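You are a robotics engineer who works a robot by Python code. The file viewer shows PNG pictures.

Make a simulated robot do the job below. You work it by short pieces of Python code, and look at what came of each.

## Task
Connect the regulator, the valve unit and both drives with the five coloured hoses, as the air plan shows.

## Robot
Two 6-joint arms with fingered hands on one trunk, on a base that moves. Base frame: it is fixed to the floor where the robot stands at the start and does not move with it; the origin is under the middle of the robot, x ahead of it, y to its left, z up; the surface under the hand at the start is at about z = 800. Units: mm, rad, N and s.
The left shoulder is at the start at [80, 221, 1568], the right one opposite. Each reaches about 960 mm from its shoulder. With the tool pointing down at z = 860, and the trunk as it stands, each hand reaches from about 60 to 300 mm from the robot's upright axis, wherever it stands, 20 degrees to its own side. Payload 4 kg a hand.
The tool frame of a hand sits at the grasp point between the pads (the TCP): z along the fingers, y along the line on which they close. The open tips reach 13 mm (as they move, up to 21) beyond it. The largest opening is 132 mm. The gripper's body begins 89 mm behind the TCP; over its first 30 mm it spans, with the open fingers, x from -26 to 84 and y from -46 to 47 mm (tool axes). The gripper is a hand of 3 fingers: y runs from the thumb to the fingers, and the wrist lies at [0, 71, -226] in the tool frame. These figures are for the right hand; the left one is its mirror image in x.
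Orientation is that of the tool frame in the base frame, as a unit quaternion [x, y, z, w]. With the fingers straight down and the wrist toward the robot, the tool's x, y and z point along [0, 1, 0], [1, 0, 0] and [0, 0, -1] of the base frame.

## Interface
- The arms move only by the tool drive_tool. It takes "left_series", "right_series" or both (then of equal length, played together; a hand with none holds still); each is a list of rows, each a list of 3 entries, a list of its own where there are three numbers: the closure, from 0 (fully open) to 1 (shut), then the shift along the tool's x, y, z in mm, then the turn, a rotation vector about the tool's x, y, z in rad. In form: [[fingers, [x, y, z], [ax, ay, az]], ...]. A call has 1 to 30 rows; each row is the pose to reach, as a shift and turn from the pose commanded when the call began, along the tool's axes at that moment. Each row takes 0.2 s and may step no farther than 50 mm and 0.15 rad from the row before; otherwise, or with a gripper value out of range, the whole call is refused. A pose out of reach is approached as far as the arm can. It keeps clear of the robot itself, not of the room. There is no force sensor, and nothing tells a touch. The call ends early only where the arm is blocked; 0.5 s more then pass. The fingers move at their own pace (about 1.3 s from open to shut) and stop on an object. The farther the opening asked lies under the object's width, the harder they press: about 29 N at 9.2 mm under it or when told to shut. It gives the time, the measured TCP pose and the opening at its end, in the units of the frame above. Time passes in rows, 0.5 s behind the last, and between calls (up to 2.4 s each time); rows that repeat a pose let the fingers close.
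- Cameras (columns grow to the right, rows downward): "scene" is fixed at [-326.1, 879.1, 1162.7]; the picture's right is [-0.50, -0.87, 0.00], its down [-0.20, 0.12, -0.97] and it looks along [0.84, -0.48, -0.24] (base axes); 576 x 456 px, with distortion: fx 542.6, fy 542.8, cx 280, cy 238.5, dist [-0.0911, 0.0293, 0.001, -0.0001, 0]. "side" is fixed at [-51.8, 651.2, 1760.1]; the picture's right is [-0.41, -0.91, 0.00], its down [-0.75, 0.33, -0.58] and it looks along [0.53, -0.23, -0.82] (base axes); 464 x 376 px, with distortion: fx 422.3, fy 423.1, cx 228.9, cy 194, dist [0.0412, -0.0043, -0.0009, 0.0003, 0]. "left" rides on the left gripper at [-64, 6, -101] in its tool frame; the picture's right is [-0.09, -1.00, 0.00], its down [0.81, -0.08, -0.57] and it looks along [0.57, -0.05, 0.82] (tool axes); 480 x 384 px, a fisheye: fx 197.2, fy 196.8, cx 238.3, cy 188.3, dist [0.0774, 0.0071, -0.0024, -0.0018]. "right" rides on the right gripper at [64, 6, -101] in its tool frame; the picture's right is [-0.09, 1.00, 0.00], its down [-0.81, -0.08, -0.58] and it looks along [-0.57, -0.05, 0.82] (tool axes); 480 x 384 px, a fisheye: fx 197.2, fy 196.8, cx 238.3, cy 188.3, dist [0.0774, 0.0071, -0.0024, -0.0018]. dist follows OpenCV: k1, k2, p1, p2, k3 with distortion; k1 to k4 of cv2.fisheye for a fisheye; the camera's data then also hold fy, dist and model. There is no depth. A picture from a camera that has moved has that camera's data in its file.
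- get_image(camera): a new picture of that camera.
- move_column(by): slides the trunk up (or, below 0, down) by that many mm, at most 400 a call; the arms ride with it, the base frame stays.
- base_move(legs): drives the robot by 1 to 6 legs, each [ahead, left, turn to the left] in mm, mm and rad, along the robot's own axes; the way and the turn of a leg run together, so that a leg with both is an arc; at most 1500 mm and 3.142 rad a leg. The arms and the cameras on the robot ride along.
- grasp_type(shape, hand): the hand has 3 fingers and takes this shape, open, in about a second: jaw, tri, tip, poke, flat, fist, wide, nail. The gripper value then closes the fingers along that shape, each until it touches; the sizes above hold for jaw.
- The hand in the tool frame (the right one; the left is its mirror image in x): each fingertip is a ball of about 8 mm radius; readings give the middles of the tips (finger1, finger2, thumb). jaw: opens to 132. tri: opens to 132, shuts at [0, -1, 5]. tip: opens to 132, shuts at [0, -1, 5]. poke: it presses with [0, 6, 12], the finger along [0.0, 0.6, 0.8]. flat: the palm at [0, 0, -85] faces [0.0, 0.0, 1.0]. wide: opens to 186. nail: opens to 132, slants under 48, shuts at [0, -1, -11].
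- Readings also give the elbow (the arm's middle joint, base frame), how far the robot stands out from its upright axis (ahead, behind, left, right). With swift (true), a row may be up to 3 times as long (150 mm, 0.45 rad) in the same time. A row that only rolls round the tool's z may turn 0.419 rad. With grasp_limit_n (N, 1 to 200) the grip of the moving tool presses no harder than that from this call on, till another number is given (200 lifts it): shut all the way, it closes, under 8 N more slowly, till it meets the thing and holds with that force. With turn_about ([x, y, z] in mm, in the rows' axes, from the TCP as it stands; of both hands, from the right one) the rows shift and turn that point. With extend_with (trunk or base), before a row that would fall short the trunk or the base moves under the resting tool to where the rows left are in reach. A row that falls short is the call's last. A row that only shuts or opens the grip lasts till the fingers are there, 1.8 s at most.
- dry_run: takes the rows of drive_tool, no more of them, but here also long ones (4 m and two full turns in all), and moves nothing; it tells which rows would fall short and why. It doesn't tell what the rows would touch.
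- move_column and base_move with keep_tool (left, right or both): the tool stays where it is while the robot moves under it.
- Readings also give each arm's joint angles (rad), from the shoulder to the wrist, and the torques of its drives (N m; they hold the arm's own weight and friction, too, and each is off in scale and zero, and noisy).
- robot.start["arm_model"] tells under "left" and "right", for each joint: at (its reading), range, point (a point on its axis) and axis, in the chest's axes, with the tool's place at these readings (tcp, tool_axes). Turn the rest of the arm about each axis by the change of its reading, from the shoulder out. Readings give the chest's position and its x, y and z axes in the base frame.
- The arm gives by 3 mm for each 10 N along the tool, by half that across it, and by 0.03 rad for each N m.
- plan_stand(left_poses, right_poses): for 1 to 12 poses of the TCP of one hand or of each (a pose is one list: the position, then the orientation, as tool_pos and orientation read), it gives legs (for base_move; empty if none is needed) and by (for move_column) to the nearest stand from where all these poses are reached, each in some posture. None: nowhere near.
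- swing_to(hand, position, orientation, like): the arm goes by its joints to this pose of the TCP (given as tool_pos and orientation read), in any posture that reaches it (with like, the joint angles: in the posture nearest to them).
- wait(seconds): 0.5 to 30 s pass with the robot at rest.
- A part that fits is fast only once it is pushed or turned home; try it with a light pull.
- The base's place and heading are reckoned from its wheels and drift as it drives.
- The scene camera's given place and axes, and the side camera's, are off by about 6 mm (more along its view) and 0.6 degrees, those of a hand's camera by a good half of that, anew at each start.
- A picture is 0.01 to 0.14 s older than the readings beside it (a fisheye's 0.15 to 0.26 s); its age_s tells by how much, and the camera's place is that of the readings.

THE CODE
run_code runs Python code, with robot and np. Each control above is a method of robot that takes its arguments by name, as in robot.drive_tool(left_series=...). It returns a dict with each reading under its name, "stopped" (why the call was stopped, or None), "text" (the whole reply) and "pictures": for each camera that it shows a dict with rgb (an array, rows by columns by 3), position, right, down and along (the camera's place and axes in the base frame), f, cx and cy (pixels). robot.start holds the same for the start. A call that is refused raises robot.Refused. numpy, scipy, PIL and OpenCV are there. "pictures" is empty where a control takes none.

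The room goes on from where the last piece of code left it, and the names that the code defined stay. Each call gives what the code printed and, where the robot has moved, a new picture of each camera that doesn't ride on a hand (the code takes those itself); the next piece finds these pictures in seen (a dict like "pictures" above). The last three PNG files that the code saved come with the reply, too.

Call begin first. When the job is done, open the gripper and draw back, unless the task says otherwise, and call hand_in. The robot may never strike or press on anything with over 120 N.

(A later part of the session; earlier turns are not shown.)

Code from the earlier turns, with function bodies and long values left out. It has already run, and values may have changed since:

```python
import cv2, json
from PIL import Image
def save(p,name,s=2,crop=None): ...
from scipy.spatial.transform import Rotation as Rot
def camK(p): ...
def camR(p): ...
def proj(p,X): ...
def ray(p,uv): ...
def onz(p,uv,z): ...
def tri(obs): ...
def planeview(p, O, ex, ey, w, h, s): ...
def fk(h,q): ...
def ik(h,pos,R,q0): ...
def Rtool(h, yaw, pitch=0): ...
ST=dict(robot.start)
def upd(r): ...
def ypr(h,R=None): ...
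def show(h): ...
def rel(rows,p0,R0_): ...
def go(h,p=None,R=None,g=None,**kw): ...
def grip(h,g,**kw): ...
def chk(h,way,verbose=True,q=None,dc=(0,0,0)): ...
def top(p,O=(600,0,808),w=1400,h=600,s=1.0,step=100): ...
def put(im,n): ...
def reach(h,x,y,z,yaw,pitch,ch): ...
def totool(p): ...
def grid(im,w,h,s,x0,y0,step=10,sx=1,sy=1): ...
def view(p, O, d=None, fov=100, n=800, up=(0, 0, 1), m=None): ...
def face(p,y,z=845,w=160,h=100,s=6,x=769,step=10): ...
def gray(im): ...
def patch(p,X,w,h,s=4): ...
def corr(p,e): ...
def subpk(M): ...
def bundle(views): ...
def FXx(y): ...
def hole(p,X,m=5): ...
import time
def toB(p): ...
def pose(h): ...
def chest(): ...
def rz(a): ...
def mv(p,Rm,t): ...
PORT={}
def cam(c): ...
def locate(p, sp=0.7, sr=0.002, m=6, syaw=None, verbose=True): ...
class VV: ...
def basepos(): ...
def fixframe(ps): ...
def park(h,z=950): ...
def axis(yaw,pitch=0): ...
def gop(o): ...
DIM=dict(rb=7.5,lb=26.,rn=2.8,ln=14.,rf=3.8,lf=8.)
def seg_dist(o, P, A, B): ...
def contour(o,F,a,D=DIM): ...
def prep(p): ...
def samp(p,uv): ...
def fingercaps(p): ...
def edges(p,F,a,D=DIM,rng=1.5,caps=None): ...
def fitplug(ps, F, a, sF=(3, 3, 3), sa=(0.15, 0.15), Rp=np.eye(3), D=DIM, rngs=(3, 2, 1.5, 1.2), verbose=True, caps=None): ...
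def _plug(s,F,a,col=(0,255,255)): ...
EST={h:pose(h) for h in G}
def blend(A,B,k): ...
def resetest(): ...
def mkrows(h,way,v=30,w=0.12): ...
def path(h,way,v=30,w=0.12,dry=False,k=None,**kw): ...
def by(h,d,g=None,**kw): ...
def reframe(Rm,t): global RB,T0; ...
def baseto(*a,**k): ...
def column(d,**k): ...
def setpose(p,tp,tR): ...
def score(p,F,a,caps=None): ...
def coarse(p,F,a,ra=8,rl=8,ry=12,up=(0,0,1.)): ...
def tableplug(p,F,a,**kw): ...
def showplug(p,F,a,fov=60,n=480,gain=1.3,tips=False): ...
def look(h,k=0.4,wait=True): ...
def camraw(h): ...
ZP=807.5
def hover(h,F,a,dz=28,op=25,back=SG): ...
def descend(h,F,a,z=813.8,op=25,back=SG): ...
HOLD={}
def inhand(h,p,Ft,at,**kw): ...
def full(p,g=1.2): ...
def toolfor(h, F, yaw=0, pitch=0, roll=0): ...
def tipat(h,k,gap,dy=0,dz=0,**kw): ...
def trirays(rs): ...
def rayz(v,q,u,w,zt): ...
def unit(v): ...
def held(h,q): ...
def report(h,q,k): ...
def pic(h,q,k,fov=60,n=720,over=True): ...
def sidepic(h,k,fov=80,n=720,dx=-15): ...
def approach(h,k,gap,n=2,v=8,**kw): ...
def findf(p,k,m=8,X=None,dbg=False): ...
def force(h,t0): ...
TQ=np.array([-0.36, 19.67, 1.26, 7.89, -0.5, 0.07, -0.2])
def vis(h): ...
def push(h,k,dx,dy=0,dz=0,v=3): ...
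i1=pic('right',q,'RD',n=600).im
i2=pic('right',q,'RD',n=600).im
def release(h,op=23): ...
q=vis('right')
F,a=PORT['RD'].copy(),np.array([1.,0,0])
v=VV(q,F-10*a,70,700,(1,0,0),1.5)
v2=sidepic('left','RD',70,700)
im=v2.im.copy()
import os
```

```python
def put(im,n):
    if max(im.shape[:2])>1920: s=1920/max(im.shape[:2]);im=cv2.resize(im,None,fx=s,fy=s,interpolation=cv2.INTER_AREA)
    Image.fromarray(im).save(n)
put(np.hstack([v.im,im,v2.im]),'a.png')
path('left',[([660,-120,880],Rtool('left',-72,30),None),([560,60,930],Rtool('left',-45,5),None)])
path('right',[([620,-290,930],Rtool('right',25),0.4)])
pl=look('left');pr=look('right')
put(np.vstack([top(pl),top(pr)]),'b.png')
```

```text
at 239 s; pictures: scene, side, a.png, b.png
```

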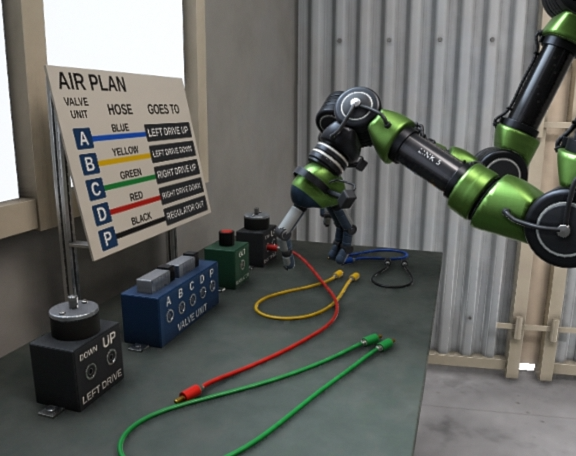

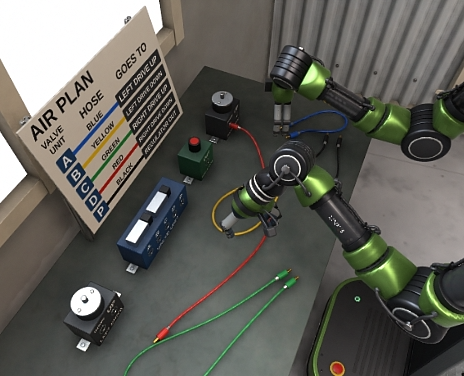

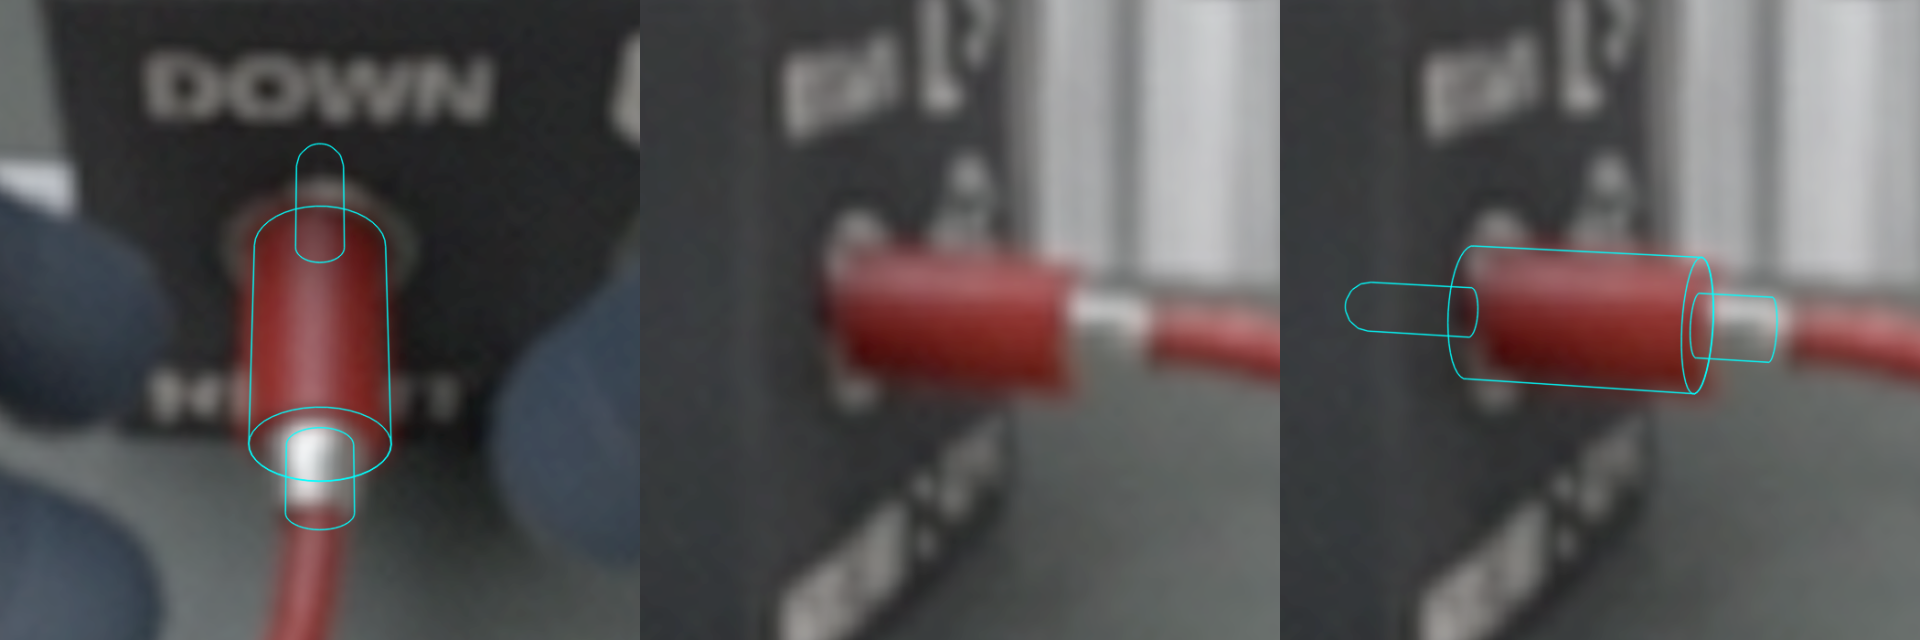

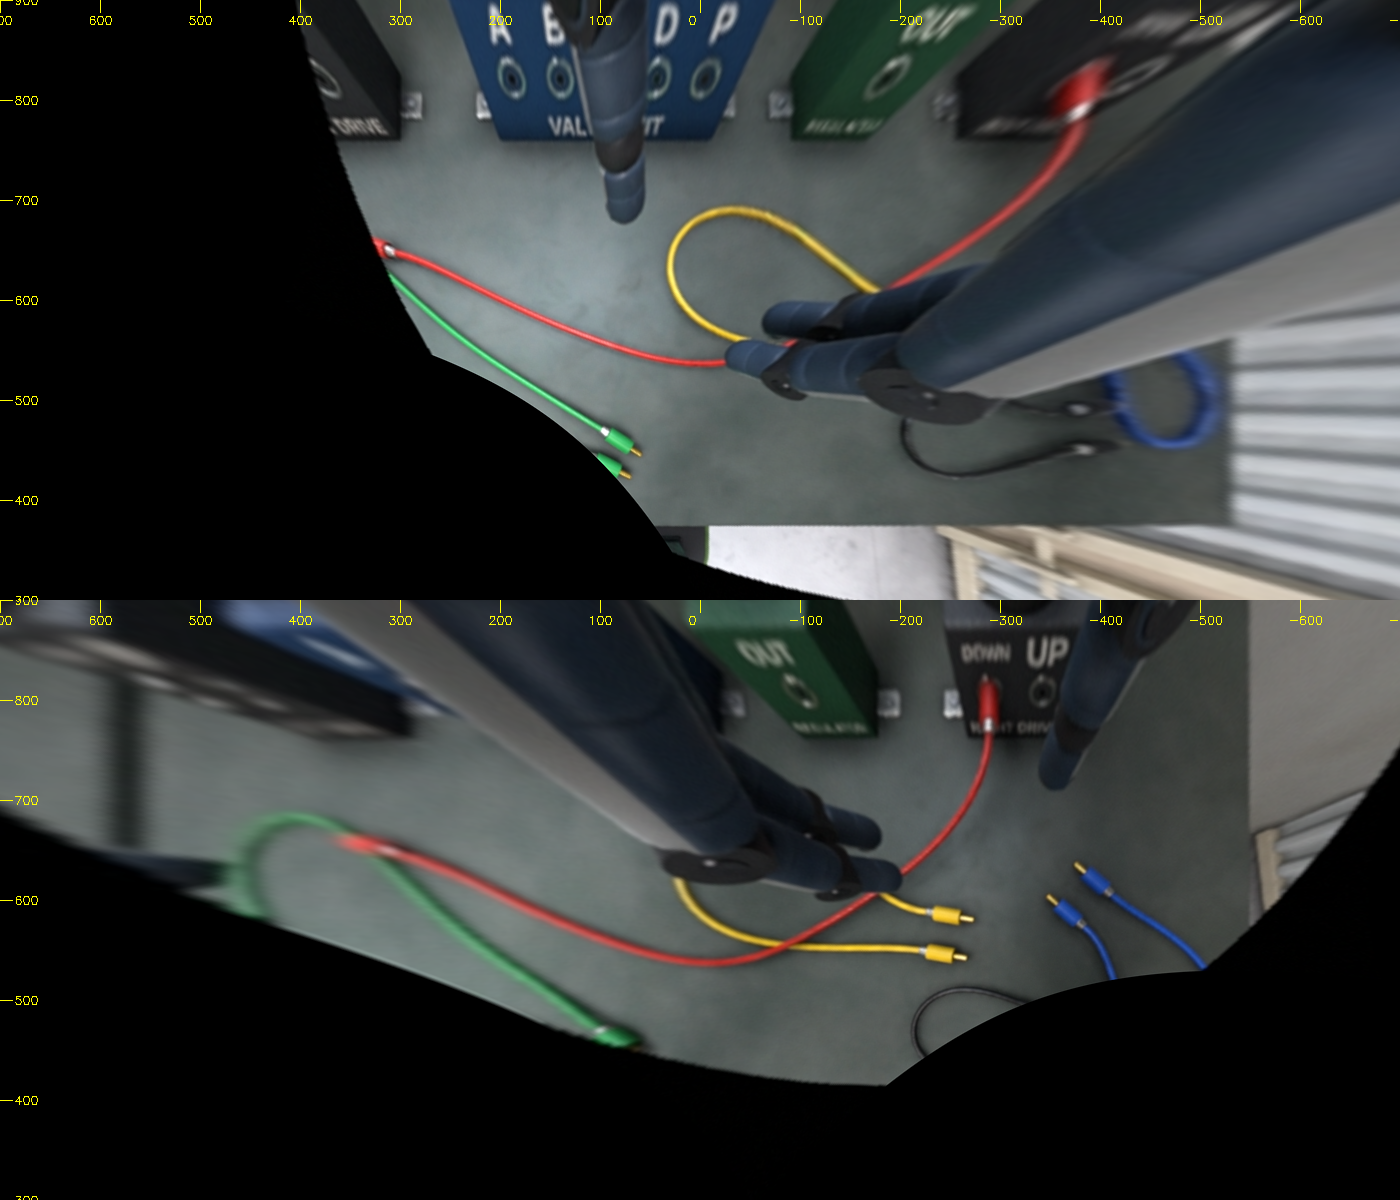

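```python
park('left')
w=[([620,-200,925],Rtool('right',50),0.5)]
if chk('right',w)[0]<2: path('right',w)
baseto(60,400);upd(robot.wait(seconds=0.7));fixframe([cam('right')])
go('right',[650,310,880],Rtool('right',70))
p,F,a=hover('right',np.array([657,337,ZP]),axis(70),dz=40)
def topz(p,O,w=160,s=5,z=803,gain=1.3):
    im=planeview(p,(O[0],O[1],z),(0,-1,0),(-1,0,0),w,w,s);im=np.clip(255*(im/255.)**(1/gain),0,255).astype(np.uint8)
    return grid(im,w,w,s,int(O[1])+0,int(O[0])+0,20,-1,-1)
put(np.hstack([showplug(p,F,a,130,800),topz(p,(650,310))]),'a.png')
```

```text
left worst 0.0 margin 0.24 q [ 0.24 -0.17  0.    2.33 -0.34 -1.53 -2.7 ]
right worst 0.0 margin 0.32 q [-0.31  0.24  0.    1.77 -0.57 -1.58 -2.28]
base (array([ 60.08, 403.97]), np.float64(-0.0014690946182649434)) 245.7
loc ['A', 'B', 'C', 'VAL', 'UNIT', 'LDOWN', 'LUP', 'LEFT', 'LDRIVE'] [-0.48 -3.6   0.18] [-0.03  0.04  0.07] rms 0.06
frame shift [-0.67 -4.05] 0.05475901441214441 9
right worst 0.0 margin 0.59 q [-0.35  0.26  0.    1.51 -0.45 -1.24 -2.41]
plug F [657.49 338.06 807.44] yaw 71.9 pitch -0.2 n 52 med 0.18
at 249 s; pictures: scene, side, a.png
```

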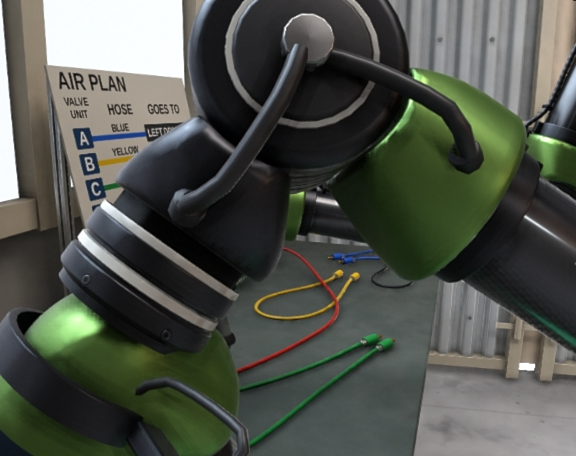

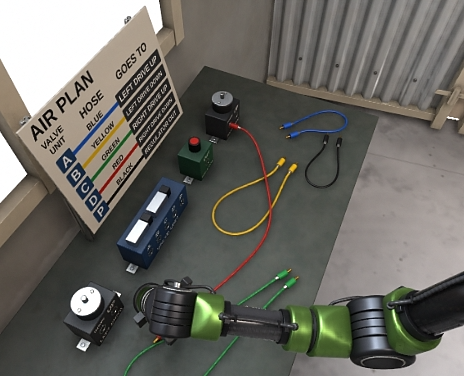

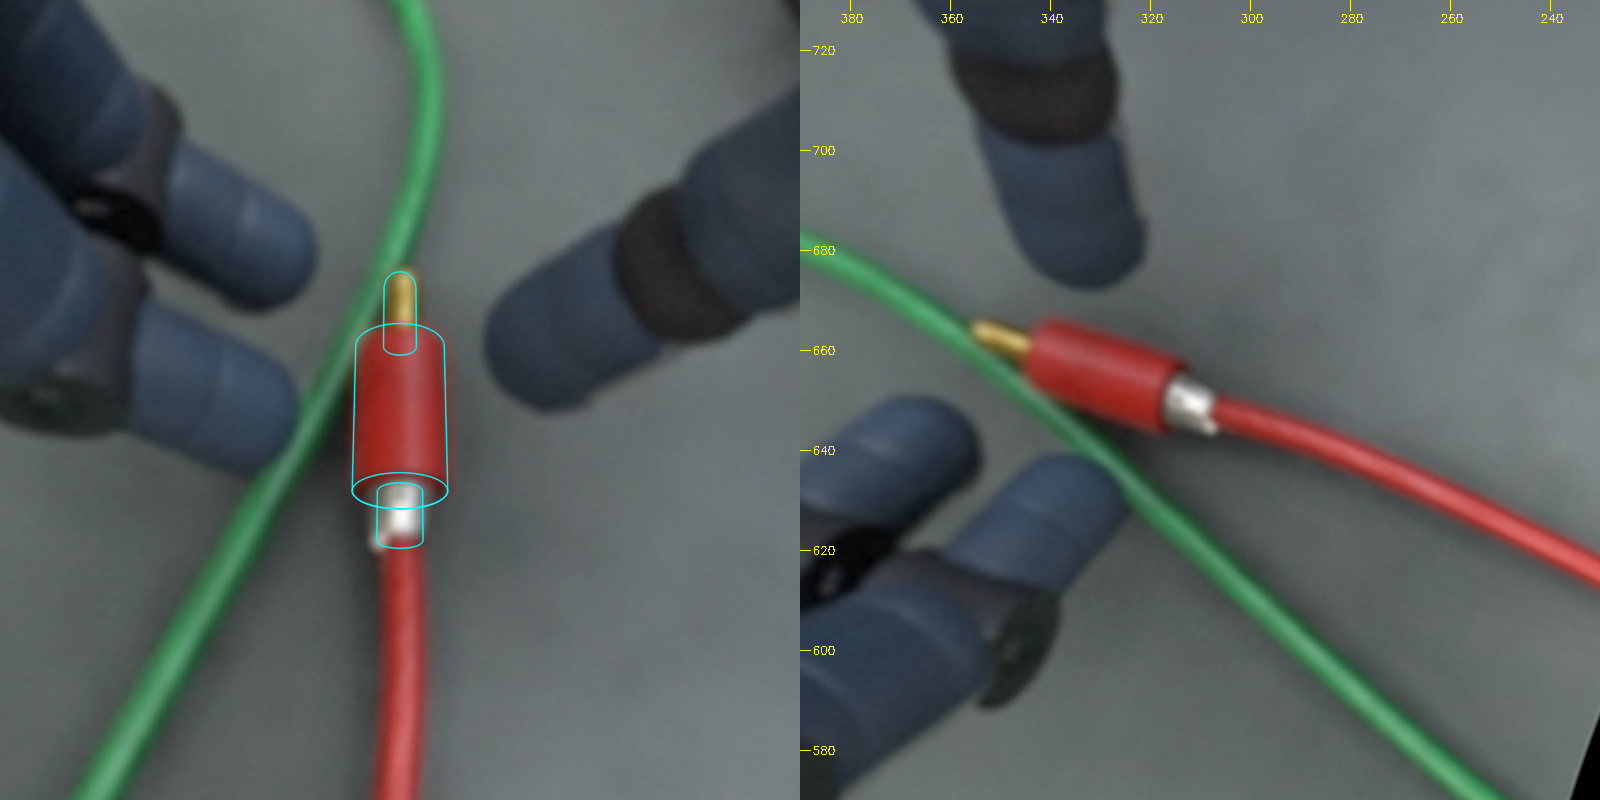

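```python
def rolled(h,yaw,roll): return Rot.from_rotvec(axis(yaw)*np.radians(roll)).as_matrix()@Rtool(h,yaw)
R=rolled('right',50,-18);ft=np.array([0,38,5.5]);print(R@ft,R@[0,-38,4])
S=np.array([620,284,809.3]);d=np.array([-0.77,0.64,0])
w=[(S+[0,0,35]-R@ft,R,gop(60))]
if (R@ft)[2]<-10 and chk('right',w)[0]<2:
    path('right',w);grip('right',gop(60));look('right');print(ST['right_fingertips'])
    ft=np.mean(ST['right_fingertips'][:2],0)
    path('right',[(S-R@ft,R,None),(S+45*d-R@ft,R,None),(S+42*d+[0,0,30]-R@ft,R,None)],v=7)
    go('right',[650,310,860],Rtool('right',70),gop(25))
    p,F,a=hover('right',F,a,dz=30)
    put(np.hstack([showplug(p,F,a,130,800),topz(p,(650,310))]),'a.png')
```

```text
[-26.38  22.14 -16.97] [ 28.63 -24.02   7.94]
right worst 0.0 margin 0.73 q [-0.4   0.16  0.    1.59 -0.91 -1.28 -1.99]
[[12.3, 38.3, 4.5], [-11.7, 36.8, 4.7], [-0.2, -38.7, 4.6]]
right worst 0.0 margin 0.57 q [-0.34  0.25  0.    1.49 -0.44 -1.19 -2.44]
plug F [655.66 334.31 807.36] yaw 80.0 pitch -0.5 n 58 med 0.26
at 259 s; pictures: scene, side, a.png
```

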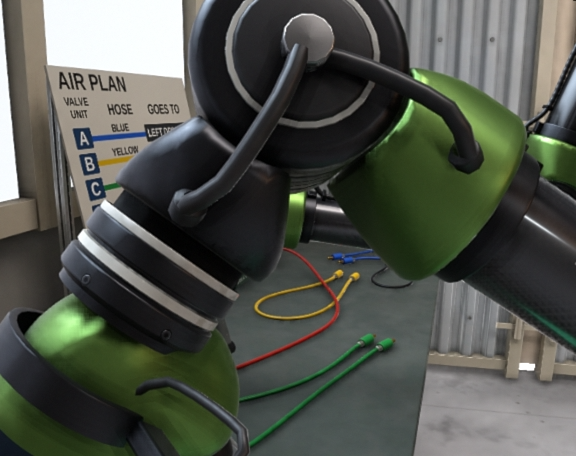

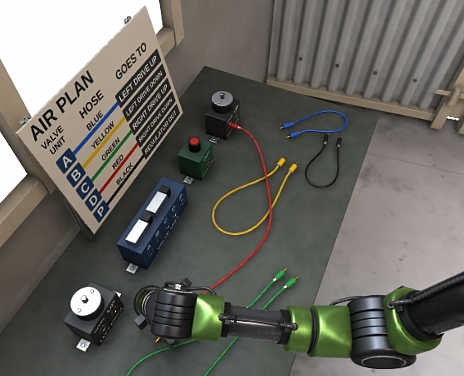

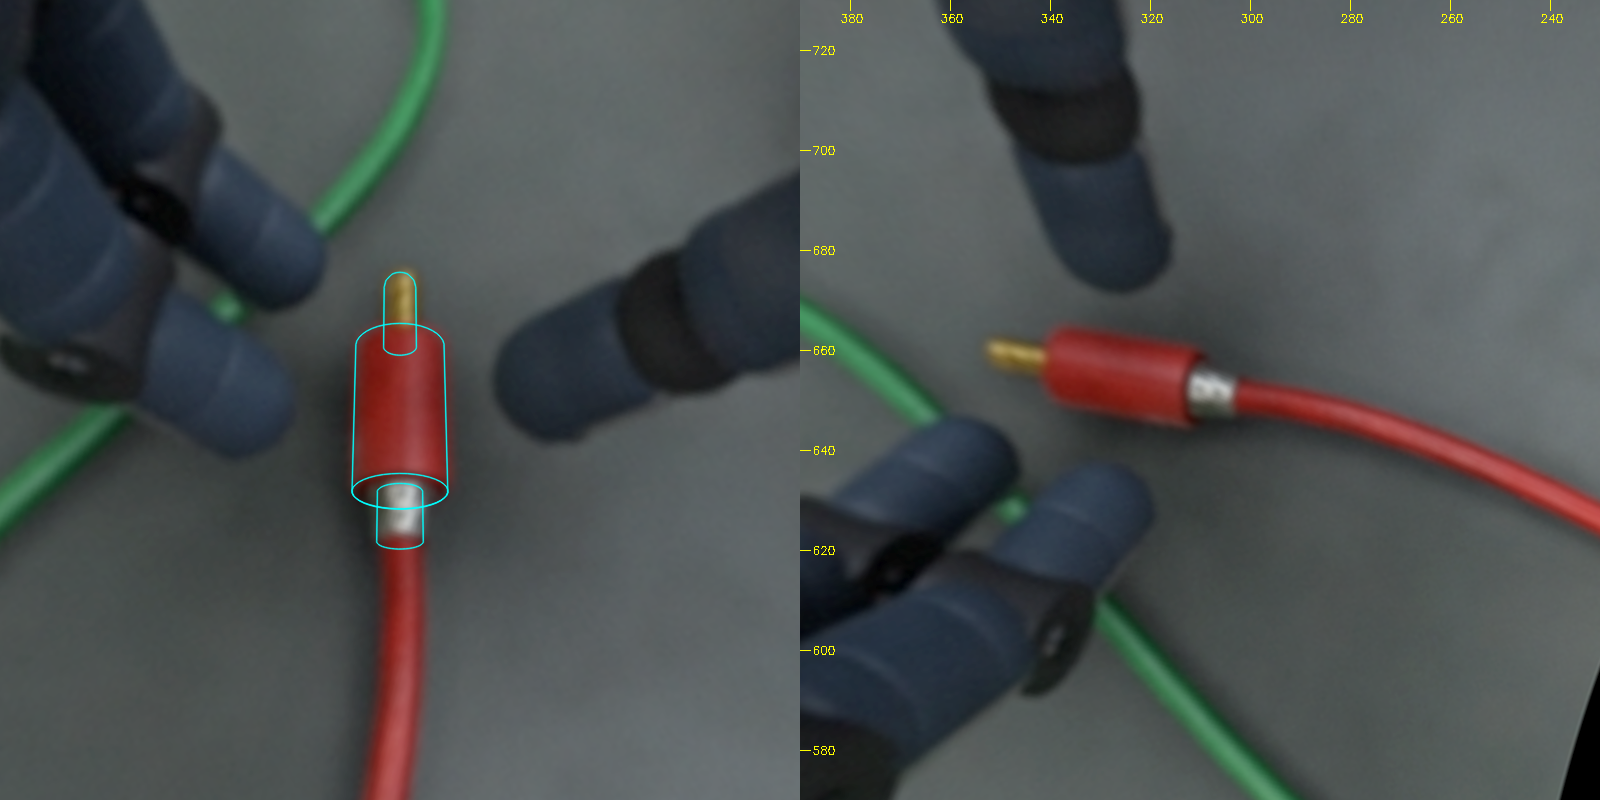

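```python
SG=20.3
def close_lift(h,dz=30):
    s=-1 if h=='right' else 1
    grip(h,1.0);go(h,EST[h][0]+[0,0,dz],None,v=8)
    HOLD[h]=(np.array([s*19.6,-0.1,5.3]),unit([s,-0.04,0]))
    p=look(h);print('open',ST[h+'_opening'],'tips',ST[h+'_fingertips']);return p
def holdpic(h,p,n=840,over=True):
    # view rectified onto the tool plane through the plug axis: up = nose
    T=totool(p);s=-1 if h=='right' else 1
    v=VV(T,(s*12,0,5.3),60,n,(s,0,0),1.5)
    if over: v.plug(*HOLD[h])
    return v
p,F,a=hover('right',F,a,dz=22)
p,F,a=descend('right',F,a,z=812.6);i1=showplug(p,F,a,80,840,tips=True)
Ft=p['tR'].T@(F-p['tp'])
if abs(Ft[0]+SG)<1.5 and abs(Ft[1])<2:
    p=close_lift('right');v=holdpic('right',p);put(np.hstack([i1,v.im]),'a.png')
else: put(i1,'a.png')
```

```text
right worst 0.0 margin 0.41 q [-0.32  0.24  0.    1.49 -0.34 -1.11 -2.6 ]
plug F [655.17 335.4  807.54] yaw 81.2 pitch 0.1 n 50 med 0.24
plug F [655.03 334.08 807.53] yaw 81.2 pitch -0.0 n 49 med 0.23
right t 261.6 pos [652.64 313.42 814.6 ] ypr [81.5   0.05 -0.1 ] open 25.3 q [-0.32  0.22  0.    1.45 -0.34 -1.05 -2.6 ]
in tool [-19.83   0.28   6.15] [-1. -0.  0.] tips [[11.8, 20.1, 5.0], [-11.5, 19.6, 4.5], [-0.1, -21.6, 3.6]]
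open 10.2 tips [[11.6, 12.2, 5.3], [-12.0, 13.1, 5.0], [-0.4, -10.7, 2.1]]
at 264 s; pictures: scene, side, a.png
```

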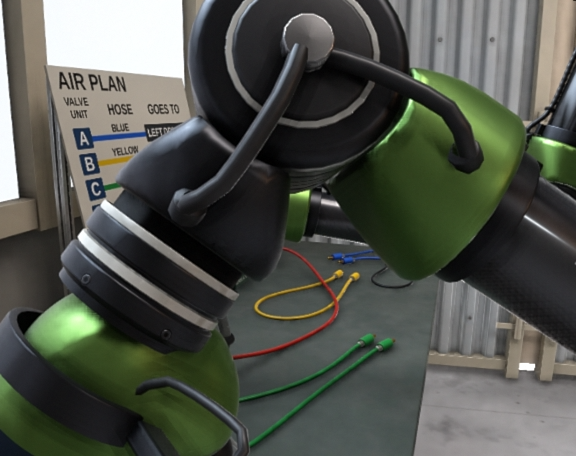

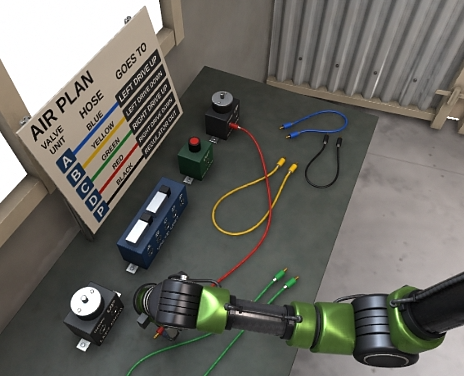

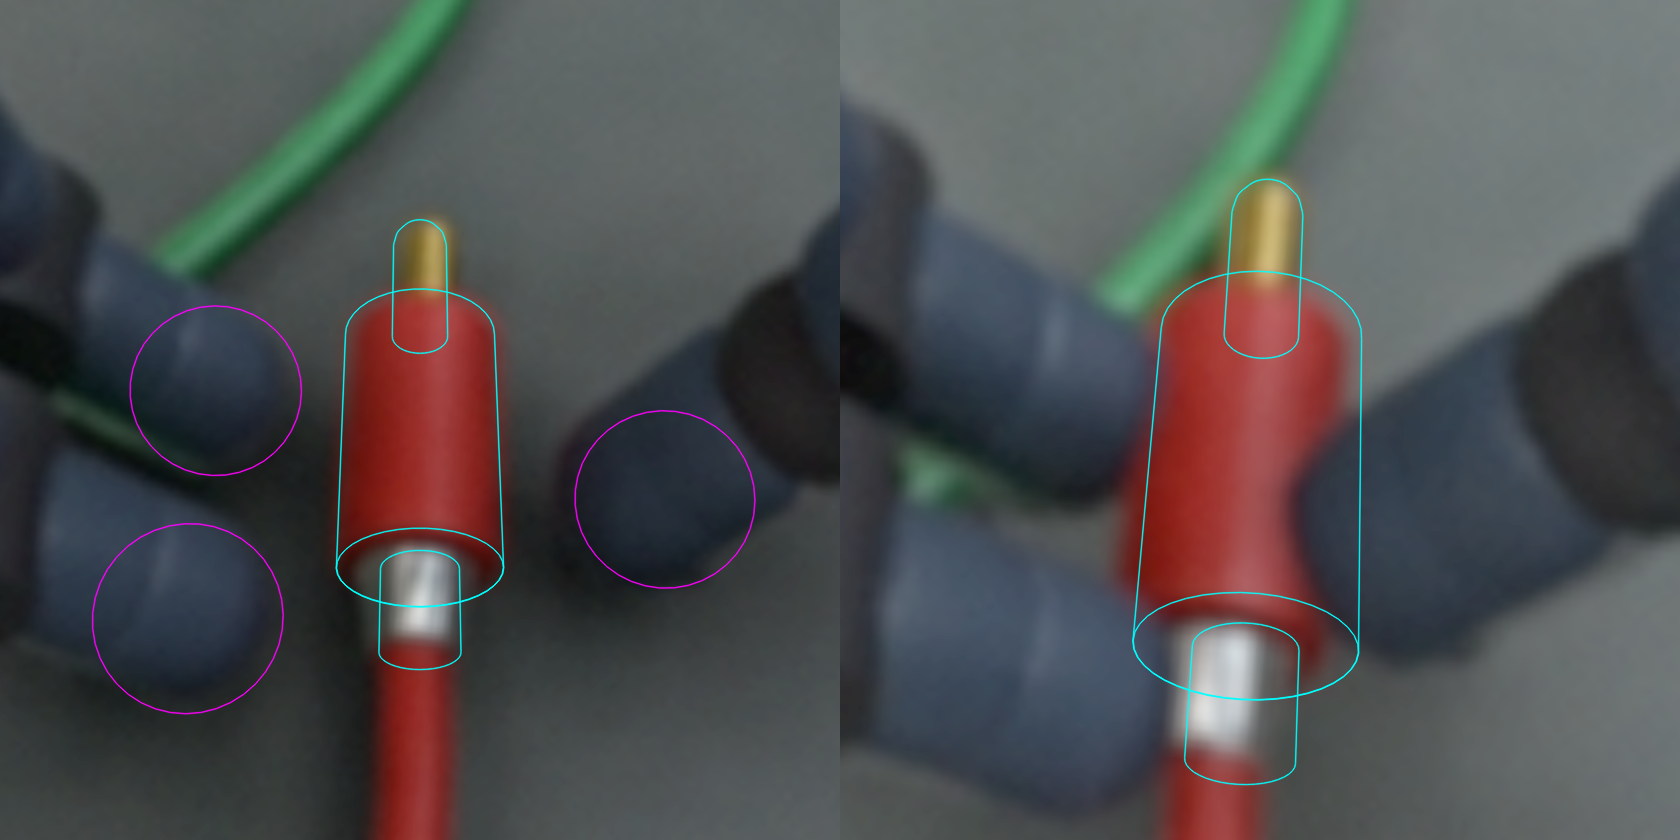

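```python
def sethold(h,v,tip,fer,zt=5.5,zr=None):
    # tip: apex of the nose's outline; fer: middle of the ferrule's rear top edge (tool-frame view v)
    zr=zt if zr is None else zr
    def at(uv,z):
        o,d=v.ray(*uv);return o+d*(z-o[2])/d[2]
    Tc=at((tip[0],tip[1]+DIM['rn']*v.k*0.92),zt);Fr=at(fer,zr-DIM['rf']);Fr[2]=zr
    a=unit(Tc-Fr);HOLD[h]=(Tc-a*(DIM['ln']-DIM['rn']),a);print('hold',HOLD[h][0],np.round(a,3).tolist(),'length',round(np.linalg.norm(Tc-Fr)+DIM['rn'],1))
sethold('right',v,(1263-840,176),(1218-840,742),5.8)
w=[([660,280,870],Rtool('right',45),None),([690,210,870],Rtool('right',5),None)]
if chk('right',w)[0]<2: path('right',w,v=20)
baseto(60,250);upd(robot.wait(seconds=0.7));fixframe([cam('right')])
q=approach('right','D',20,n=1,v=15)
v=holdpic('right',q);put(np.hstack([v.im,holdpic('right',q,over=False).im]),'a.png');put(full(q),'b.png')
```

```text
hold [-20.37   0.46   5.8 ] [-0.998, -0.064, -0.0] length 49.5
right worst 0.0 margin 0.27 q [-0.18  0.49  0.    1.22 -0.71 -1.74 -1.59]
base (array([ 62.04, 253.24]), np.float64(-0.003513369521626064)) 269.4
loc ['C', 'D', 'P', 'LUP', 'OUT', 'REG'] [-0.19 -0.82 -0.17] [0.11 0.04 0.27] rms 0.05
frame shift [-0.95 -3.1 ] 0.23376117346566205 6
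loc ['A', 'C', 'D', 'P', 'OUT', 'REG'] [0.26 0.03 0.13] [-0.   -0.01  0.05] rms 0.04
tip-port [-19.5   -0.16   0.53] yaw 0.0 pitch 0.2 open 10.2 tips [[11.6, 12.2, 5.3], [-12.0, 13.1, 5.0], [-0.4, -10.7, 2.1]]
at 272 s; pictures: scene, side, a.png, b.png
```

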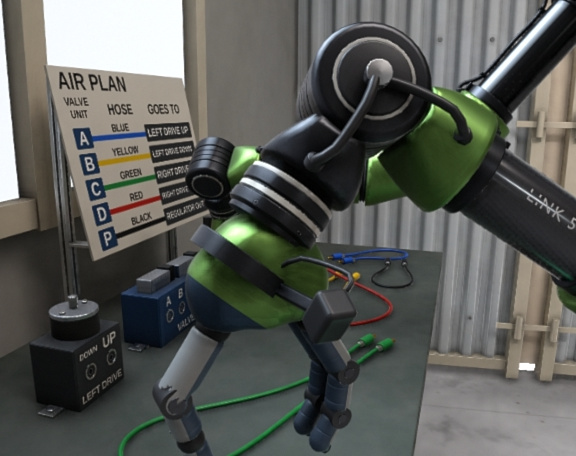

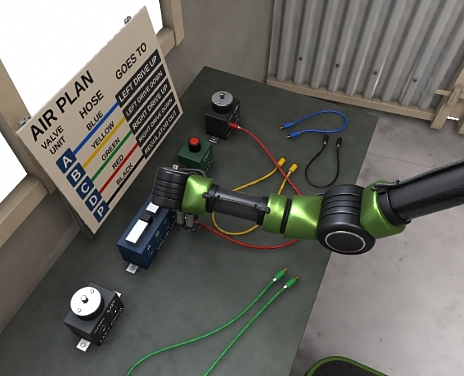

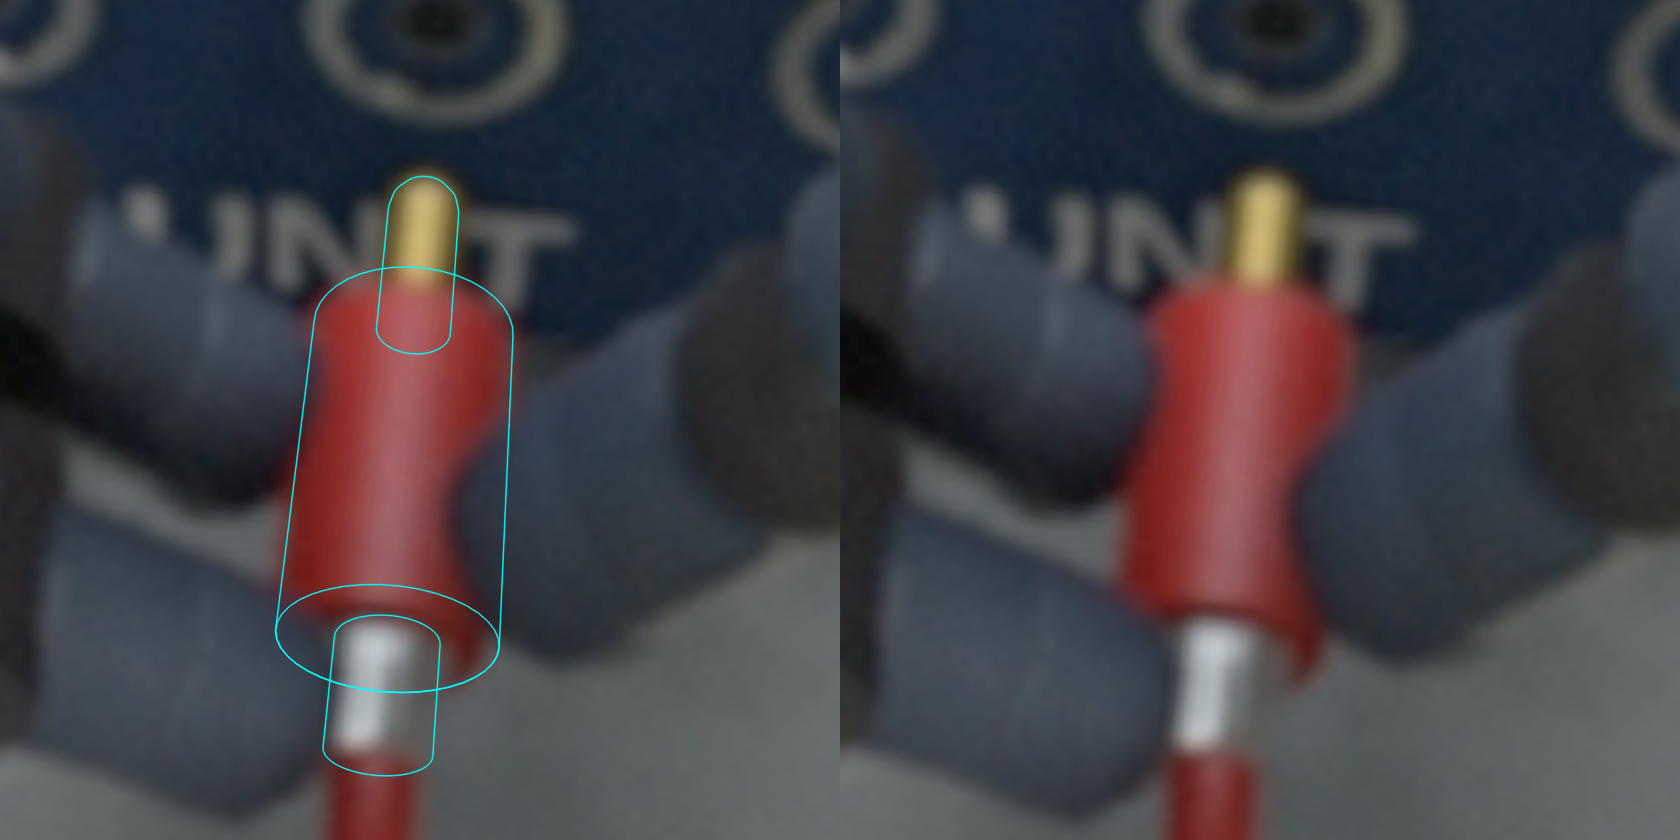

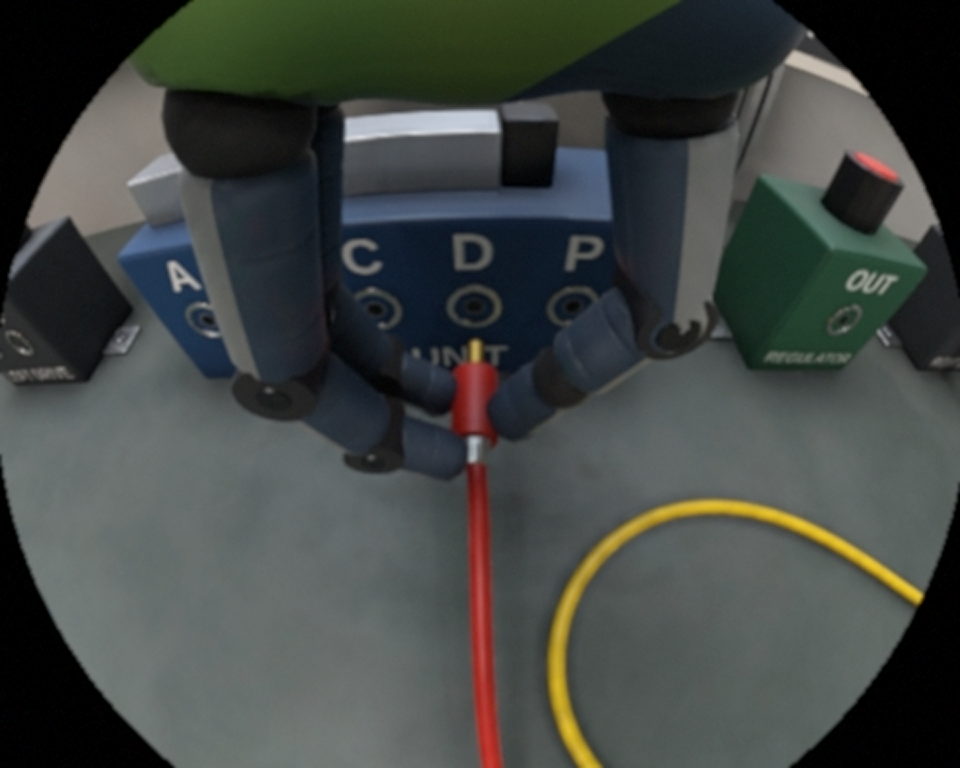

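```python
HOLD['right']=(HOLD['right'][0]+[0.3,-0.1,0],HOLD['right'][1])
def depth(h,q,k):
    F,a=held(h,q);return (F+a*DIM['ln']-PORT[k])[0]
def insert(h,k,**kw):
    global TQ
    q=approach(h,k,3,n=3,**kw);TQ=np.array(ST[h+'_joint torques']);ims=[pic(h,q,k,n=480).im]
    d0=depth(h,q,k)
    q=push(h,k,5.5-d0);ims.append(pic(h,q,k,n=480).im)
    if depth(h,q,k)<3.2 or force(h,TQ)[0]>9:
        print('NOT ENTERING');put(np.hstack(ims),'a.png');return False
    q=push(h,k,7)
    if depth(h,q,k)<7.5:
        ims.append(pic(h,q,k,n=480).im);print('STUCK');put(np.hstack(ims),'a.png');return False
    q=push(h,k,6);tot=18.5
    while tot<25 and (depth(h,q,k)<13.2 or force(h,TQ)[0]<16):
        q=push(h,k,2.5);tot+=2.5
    ims.append(pic(h,q,k,n=480).im);dh=depth(h,q,k)
    print('--- pull');q=push(h,k,-(tot-dh)-3);dp=depth(h,q,k);fp=force(h,TQ)[0];ims.append(pic(h,q,k,n=480).im)
    go(h,EST[h][0]+[8,0,0],v=3,k=0);go(h,EST[h][0]+[-5,0,0],v=3,k=0)
    print('HOME %.1f PULLED %.1f with %.1f N'%(dh,dp,fp));put(np.hstack(ims),'a.png')
    return dh>12.8 and dp>12
ok=insert('right','D')
```

```text
loc ['A', 'D', 'P', 'OUT'] [ 0.01 -0.52 -0.04] [ 0.21  0.   -0.01] rms 0.07
tip-port [-3.19 -0.31  0.12] yaw 0.0 pitch 0.1 open 10.2 tips [[11.6, 12.2, 5.3], [-12.0, 13.1, 5.0], [-0.4, -10.7, 2.1]]
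loc ['A', 'D', 'OUT'] [ 0.32  0.25 -0.46] [-0.1   0.01  0.04] rms 0.05
tip-port [-2.46  0.51 -0.64] yaw 0.1 pitch -0.1 open 10.2 tips [[11.6, 12.2, 5.3], [-12.0, 13.1, 5.0], [-0.4, -10.7, 2.1]]
loc ['A', 'D', 'P', 'OUT'] [-0.27  0.39 -0.14] [-0.1   0.    0.05] rms 0.07
tip-port [-3.54  0.13  0.06] yaw 0.0 pitch -0.2 open 10.2 tips [[11.6, 12.2, 5.3], [-12.0, 13.1, 5.0], [-0.4, -10.7, 2.1]]
loc ['A', 'D', 'OUT'] [-0.45 -0.32 -0.21] [0.05 0.01 0.01] rms 0.04
tip-port [ 5.02 -0.01  0.07] yaw 0.1 pitch -0.1 open 10.2 tips [[11.6, 12.2, 5.3], [-12.0, 13.1, 5.0], [-0.4, -10.7, 2.1]]
behind command [0.49 0.17 0.01] reading [ 0.8   0.13 -0.15] force [ 3.72 -0.59  0.25]
loc ['A', 'D'] [-1.85 -0.4  -0.39] [ 0.02  0.01 -0.02] rms 0.04
tip-port [ 9.8  -0.05 -0.1 ] yaw 0.0 pitch -0.2 open 10.2 tips [[11.6, 12.2, 5.3], [-12.0, 13.1, 5.0], [-0.4, -10.7, 2.1]]
behind command [2.7  0.19 0.15] reading [ 1.84  0.32 -1.25] force [ 8.17 -0.57 -1.03]
loc ['A', 'D'] [-0.17  0.9  -0.62] [ 0.04  0.01 -0.03] rms 0.06
tip-port [14.66 -0.32 -0.18] yaw 0.1 pitch -0.4 open 10.3 tips [[11.6, 12.2, 5.3], [-12.0, 13.1, 5.0], [0.6, -10.2, 2.2]]
behind command [3.82 0.5  0.12] reading [ 4.1   0.15 -0.25] force [11.06 -1.59 -1.  ]
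loc ['A', 'D'] [-0.5  -0.01 -0.38] [ 0.05  0.01 -0.05] rms 0.08
tip-port [15.57 -0.28 -0.29] yaw 0.1 pitch -0.4 open 10.3 tips [[11.6, 12.2, 5.3], [-12.0, 13.1, 5.0], [0.6, -10.2, 2.2]]
behind command [5.4  0.46 0.2 ] reading [ 4.78  0.82 -0.45] force [15.8  -1.28 -2.18]
loc ['A', 'D'] [-0.4   0.34  0.25] [ 0.08 -0.   -0.06] rms 0.11
tip-port [15.79 -0.36 -0.57] yaw 0.2 pitch -0.7 open 10.5 tips [[11.6, 12.2, 5.3], [-12.0, 13.1, 5.0], [0.6, -10.2, 2.2]]
behind command [7.64 0.62 0.29] reading [ 6.99  0.94 -0.35] force [20.83 -1.55 -4.49]
--- pull
loc ['A', 'D'] [ 1.21 -0.27  0.16] [ 0.02 -0.01 -0.03] rms 0.03
tip-port [14.85 -0.14  0.76] yaw 0.0 pitch -0.0 open 10.4 tips [[11.6, 12.2, 5.3], [-12.0, 13.1, 5.0], [0.6, -10.2, 2.2]]
behind command [-2.04  0.27 -0.6 ] reading [-1.8  -0.21 -2.15] force [-3.52  0.23  1.17]
HOME 15.8 PULLED 14.8 with -3.5 N
at 287 s; pictures: scene, side, a.png
```

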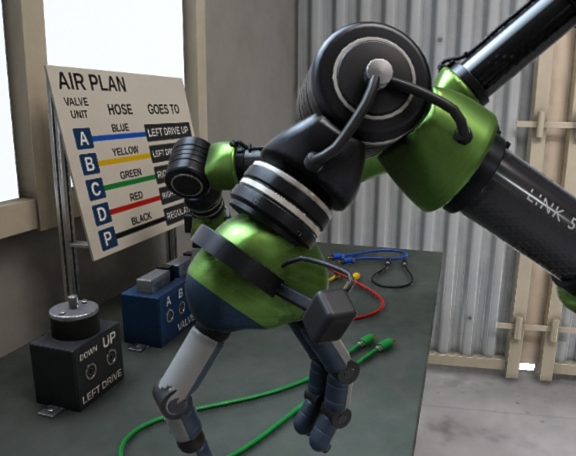

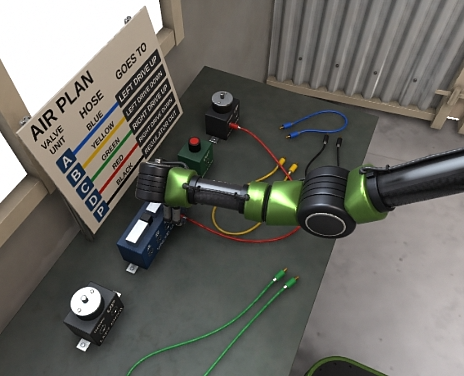

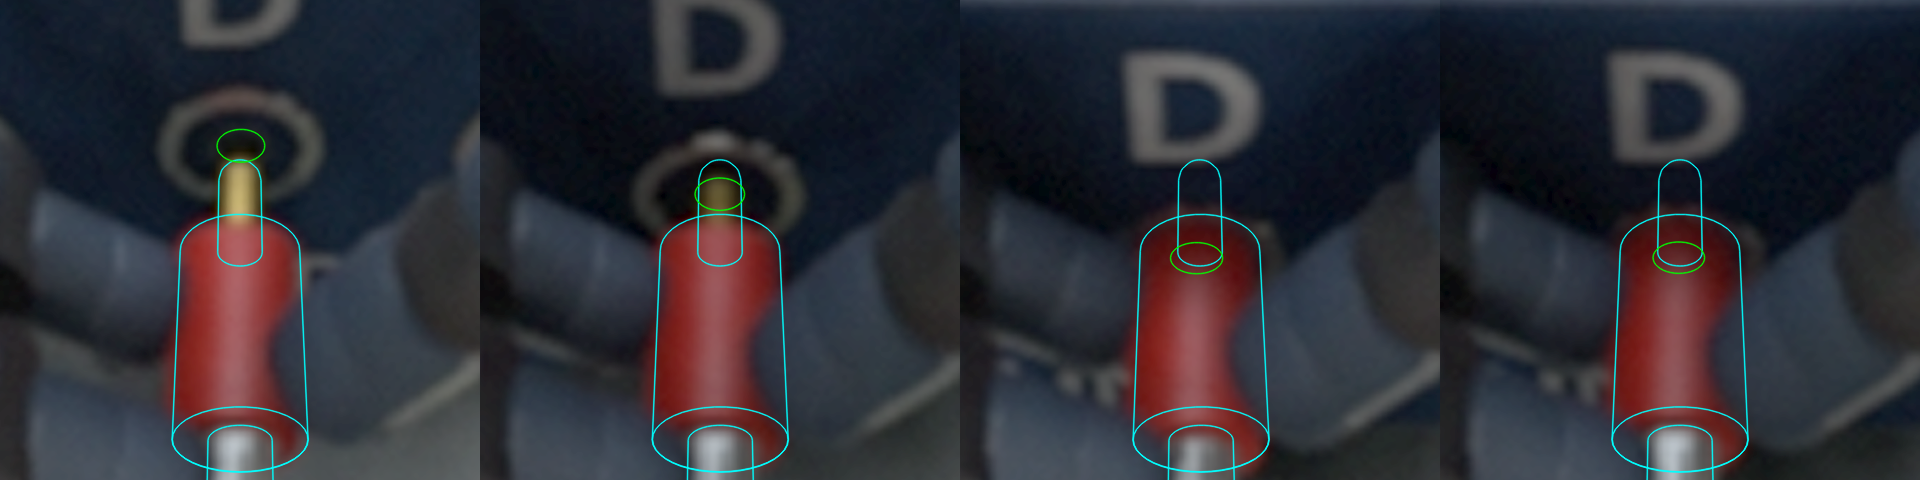

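```python
def seat(h,k,n=640):
    q=vis(h);F,a=PORT[k].copy(),np.array([1.,0,0]);v=VV(q,F-10*a,70,n,(1,0,0),1.5);v.plug(F,a);return v.im
release('right');put(seat('right','D'),'a.png')
w=[([640,30,920],Rtool('right',25),0.3)]
if chk('right',w)[0]<2: path('right',w)
baseto(60,-60)
w=[([560,-290,960],Rtool('right',40),0.2)]
if chk('right',w)[0]<2: path('right',w)
w=[([560,30,960],Rtool('left',-50),0.2)]
if chk('left',w)[0]<2: path('left',w)
upd(robot.wait(seconds=0.7));pl,pr=fixframe([cam('left'),cam('right')])
put(np.vstack([top(pl,(600,-150,806),900,500,1.5,50),top(pr,(600,-150,806),900,500,1.5,50)]),'b.png')
```

```text
open 23.8 [[11.4, 19.8, 5.9], [-12.0, 22.8, 6.5], [-0.1, -21.5, 4.1]]
loc ['D', 'P', 'OUT', 'REG'] [ 0.55 -0.28 -0.65] [0.02 0.   0.01] rms 0.06
right worst 0.0 margin 0.27 q [-0.14  0.3   0.    1.67 -0.67 -1.7  -2.05]
base (array([ 57.74, -65.36]), np.float64(-0.0074334673813246654)) 295.3
right worst 0.0 margin 0.29 q [-0.14  0.1   0.    2.05 -0.58 -1.71 -2.35]
left worst 0.0 margin 0.24 q [-0.43  0.17  0.    1.98 -0.63 -1.76 -2.26]
loc ['A', 'B', 'P'] [1.1  4.36 0.26] [ 0.01 -0.03  0.1 ] rms 0.03
loc ['RDOWN'] [1.45 4.59 0.02] [ 0.  -0.   0.1] rms 0.0
frame shift [1.23 3.99] 0.07454213539977059 4
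at 300 s; pictures: scene, side, a.png, b.png
```

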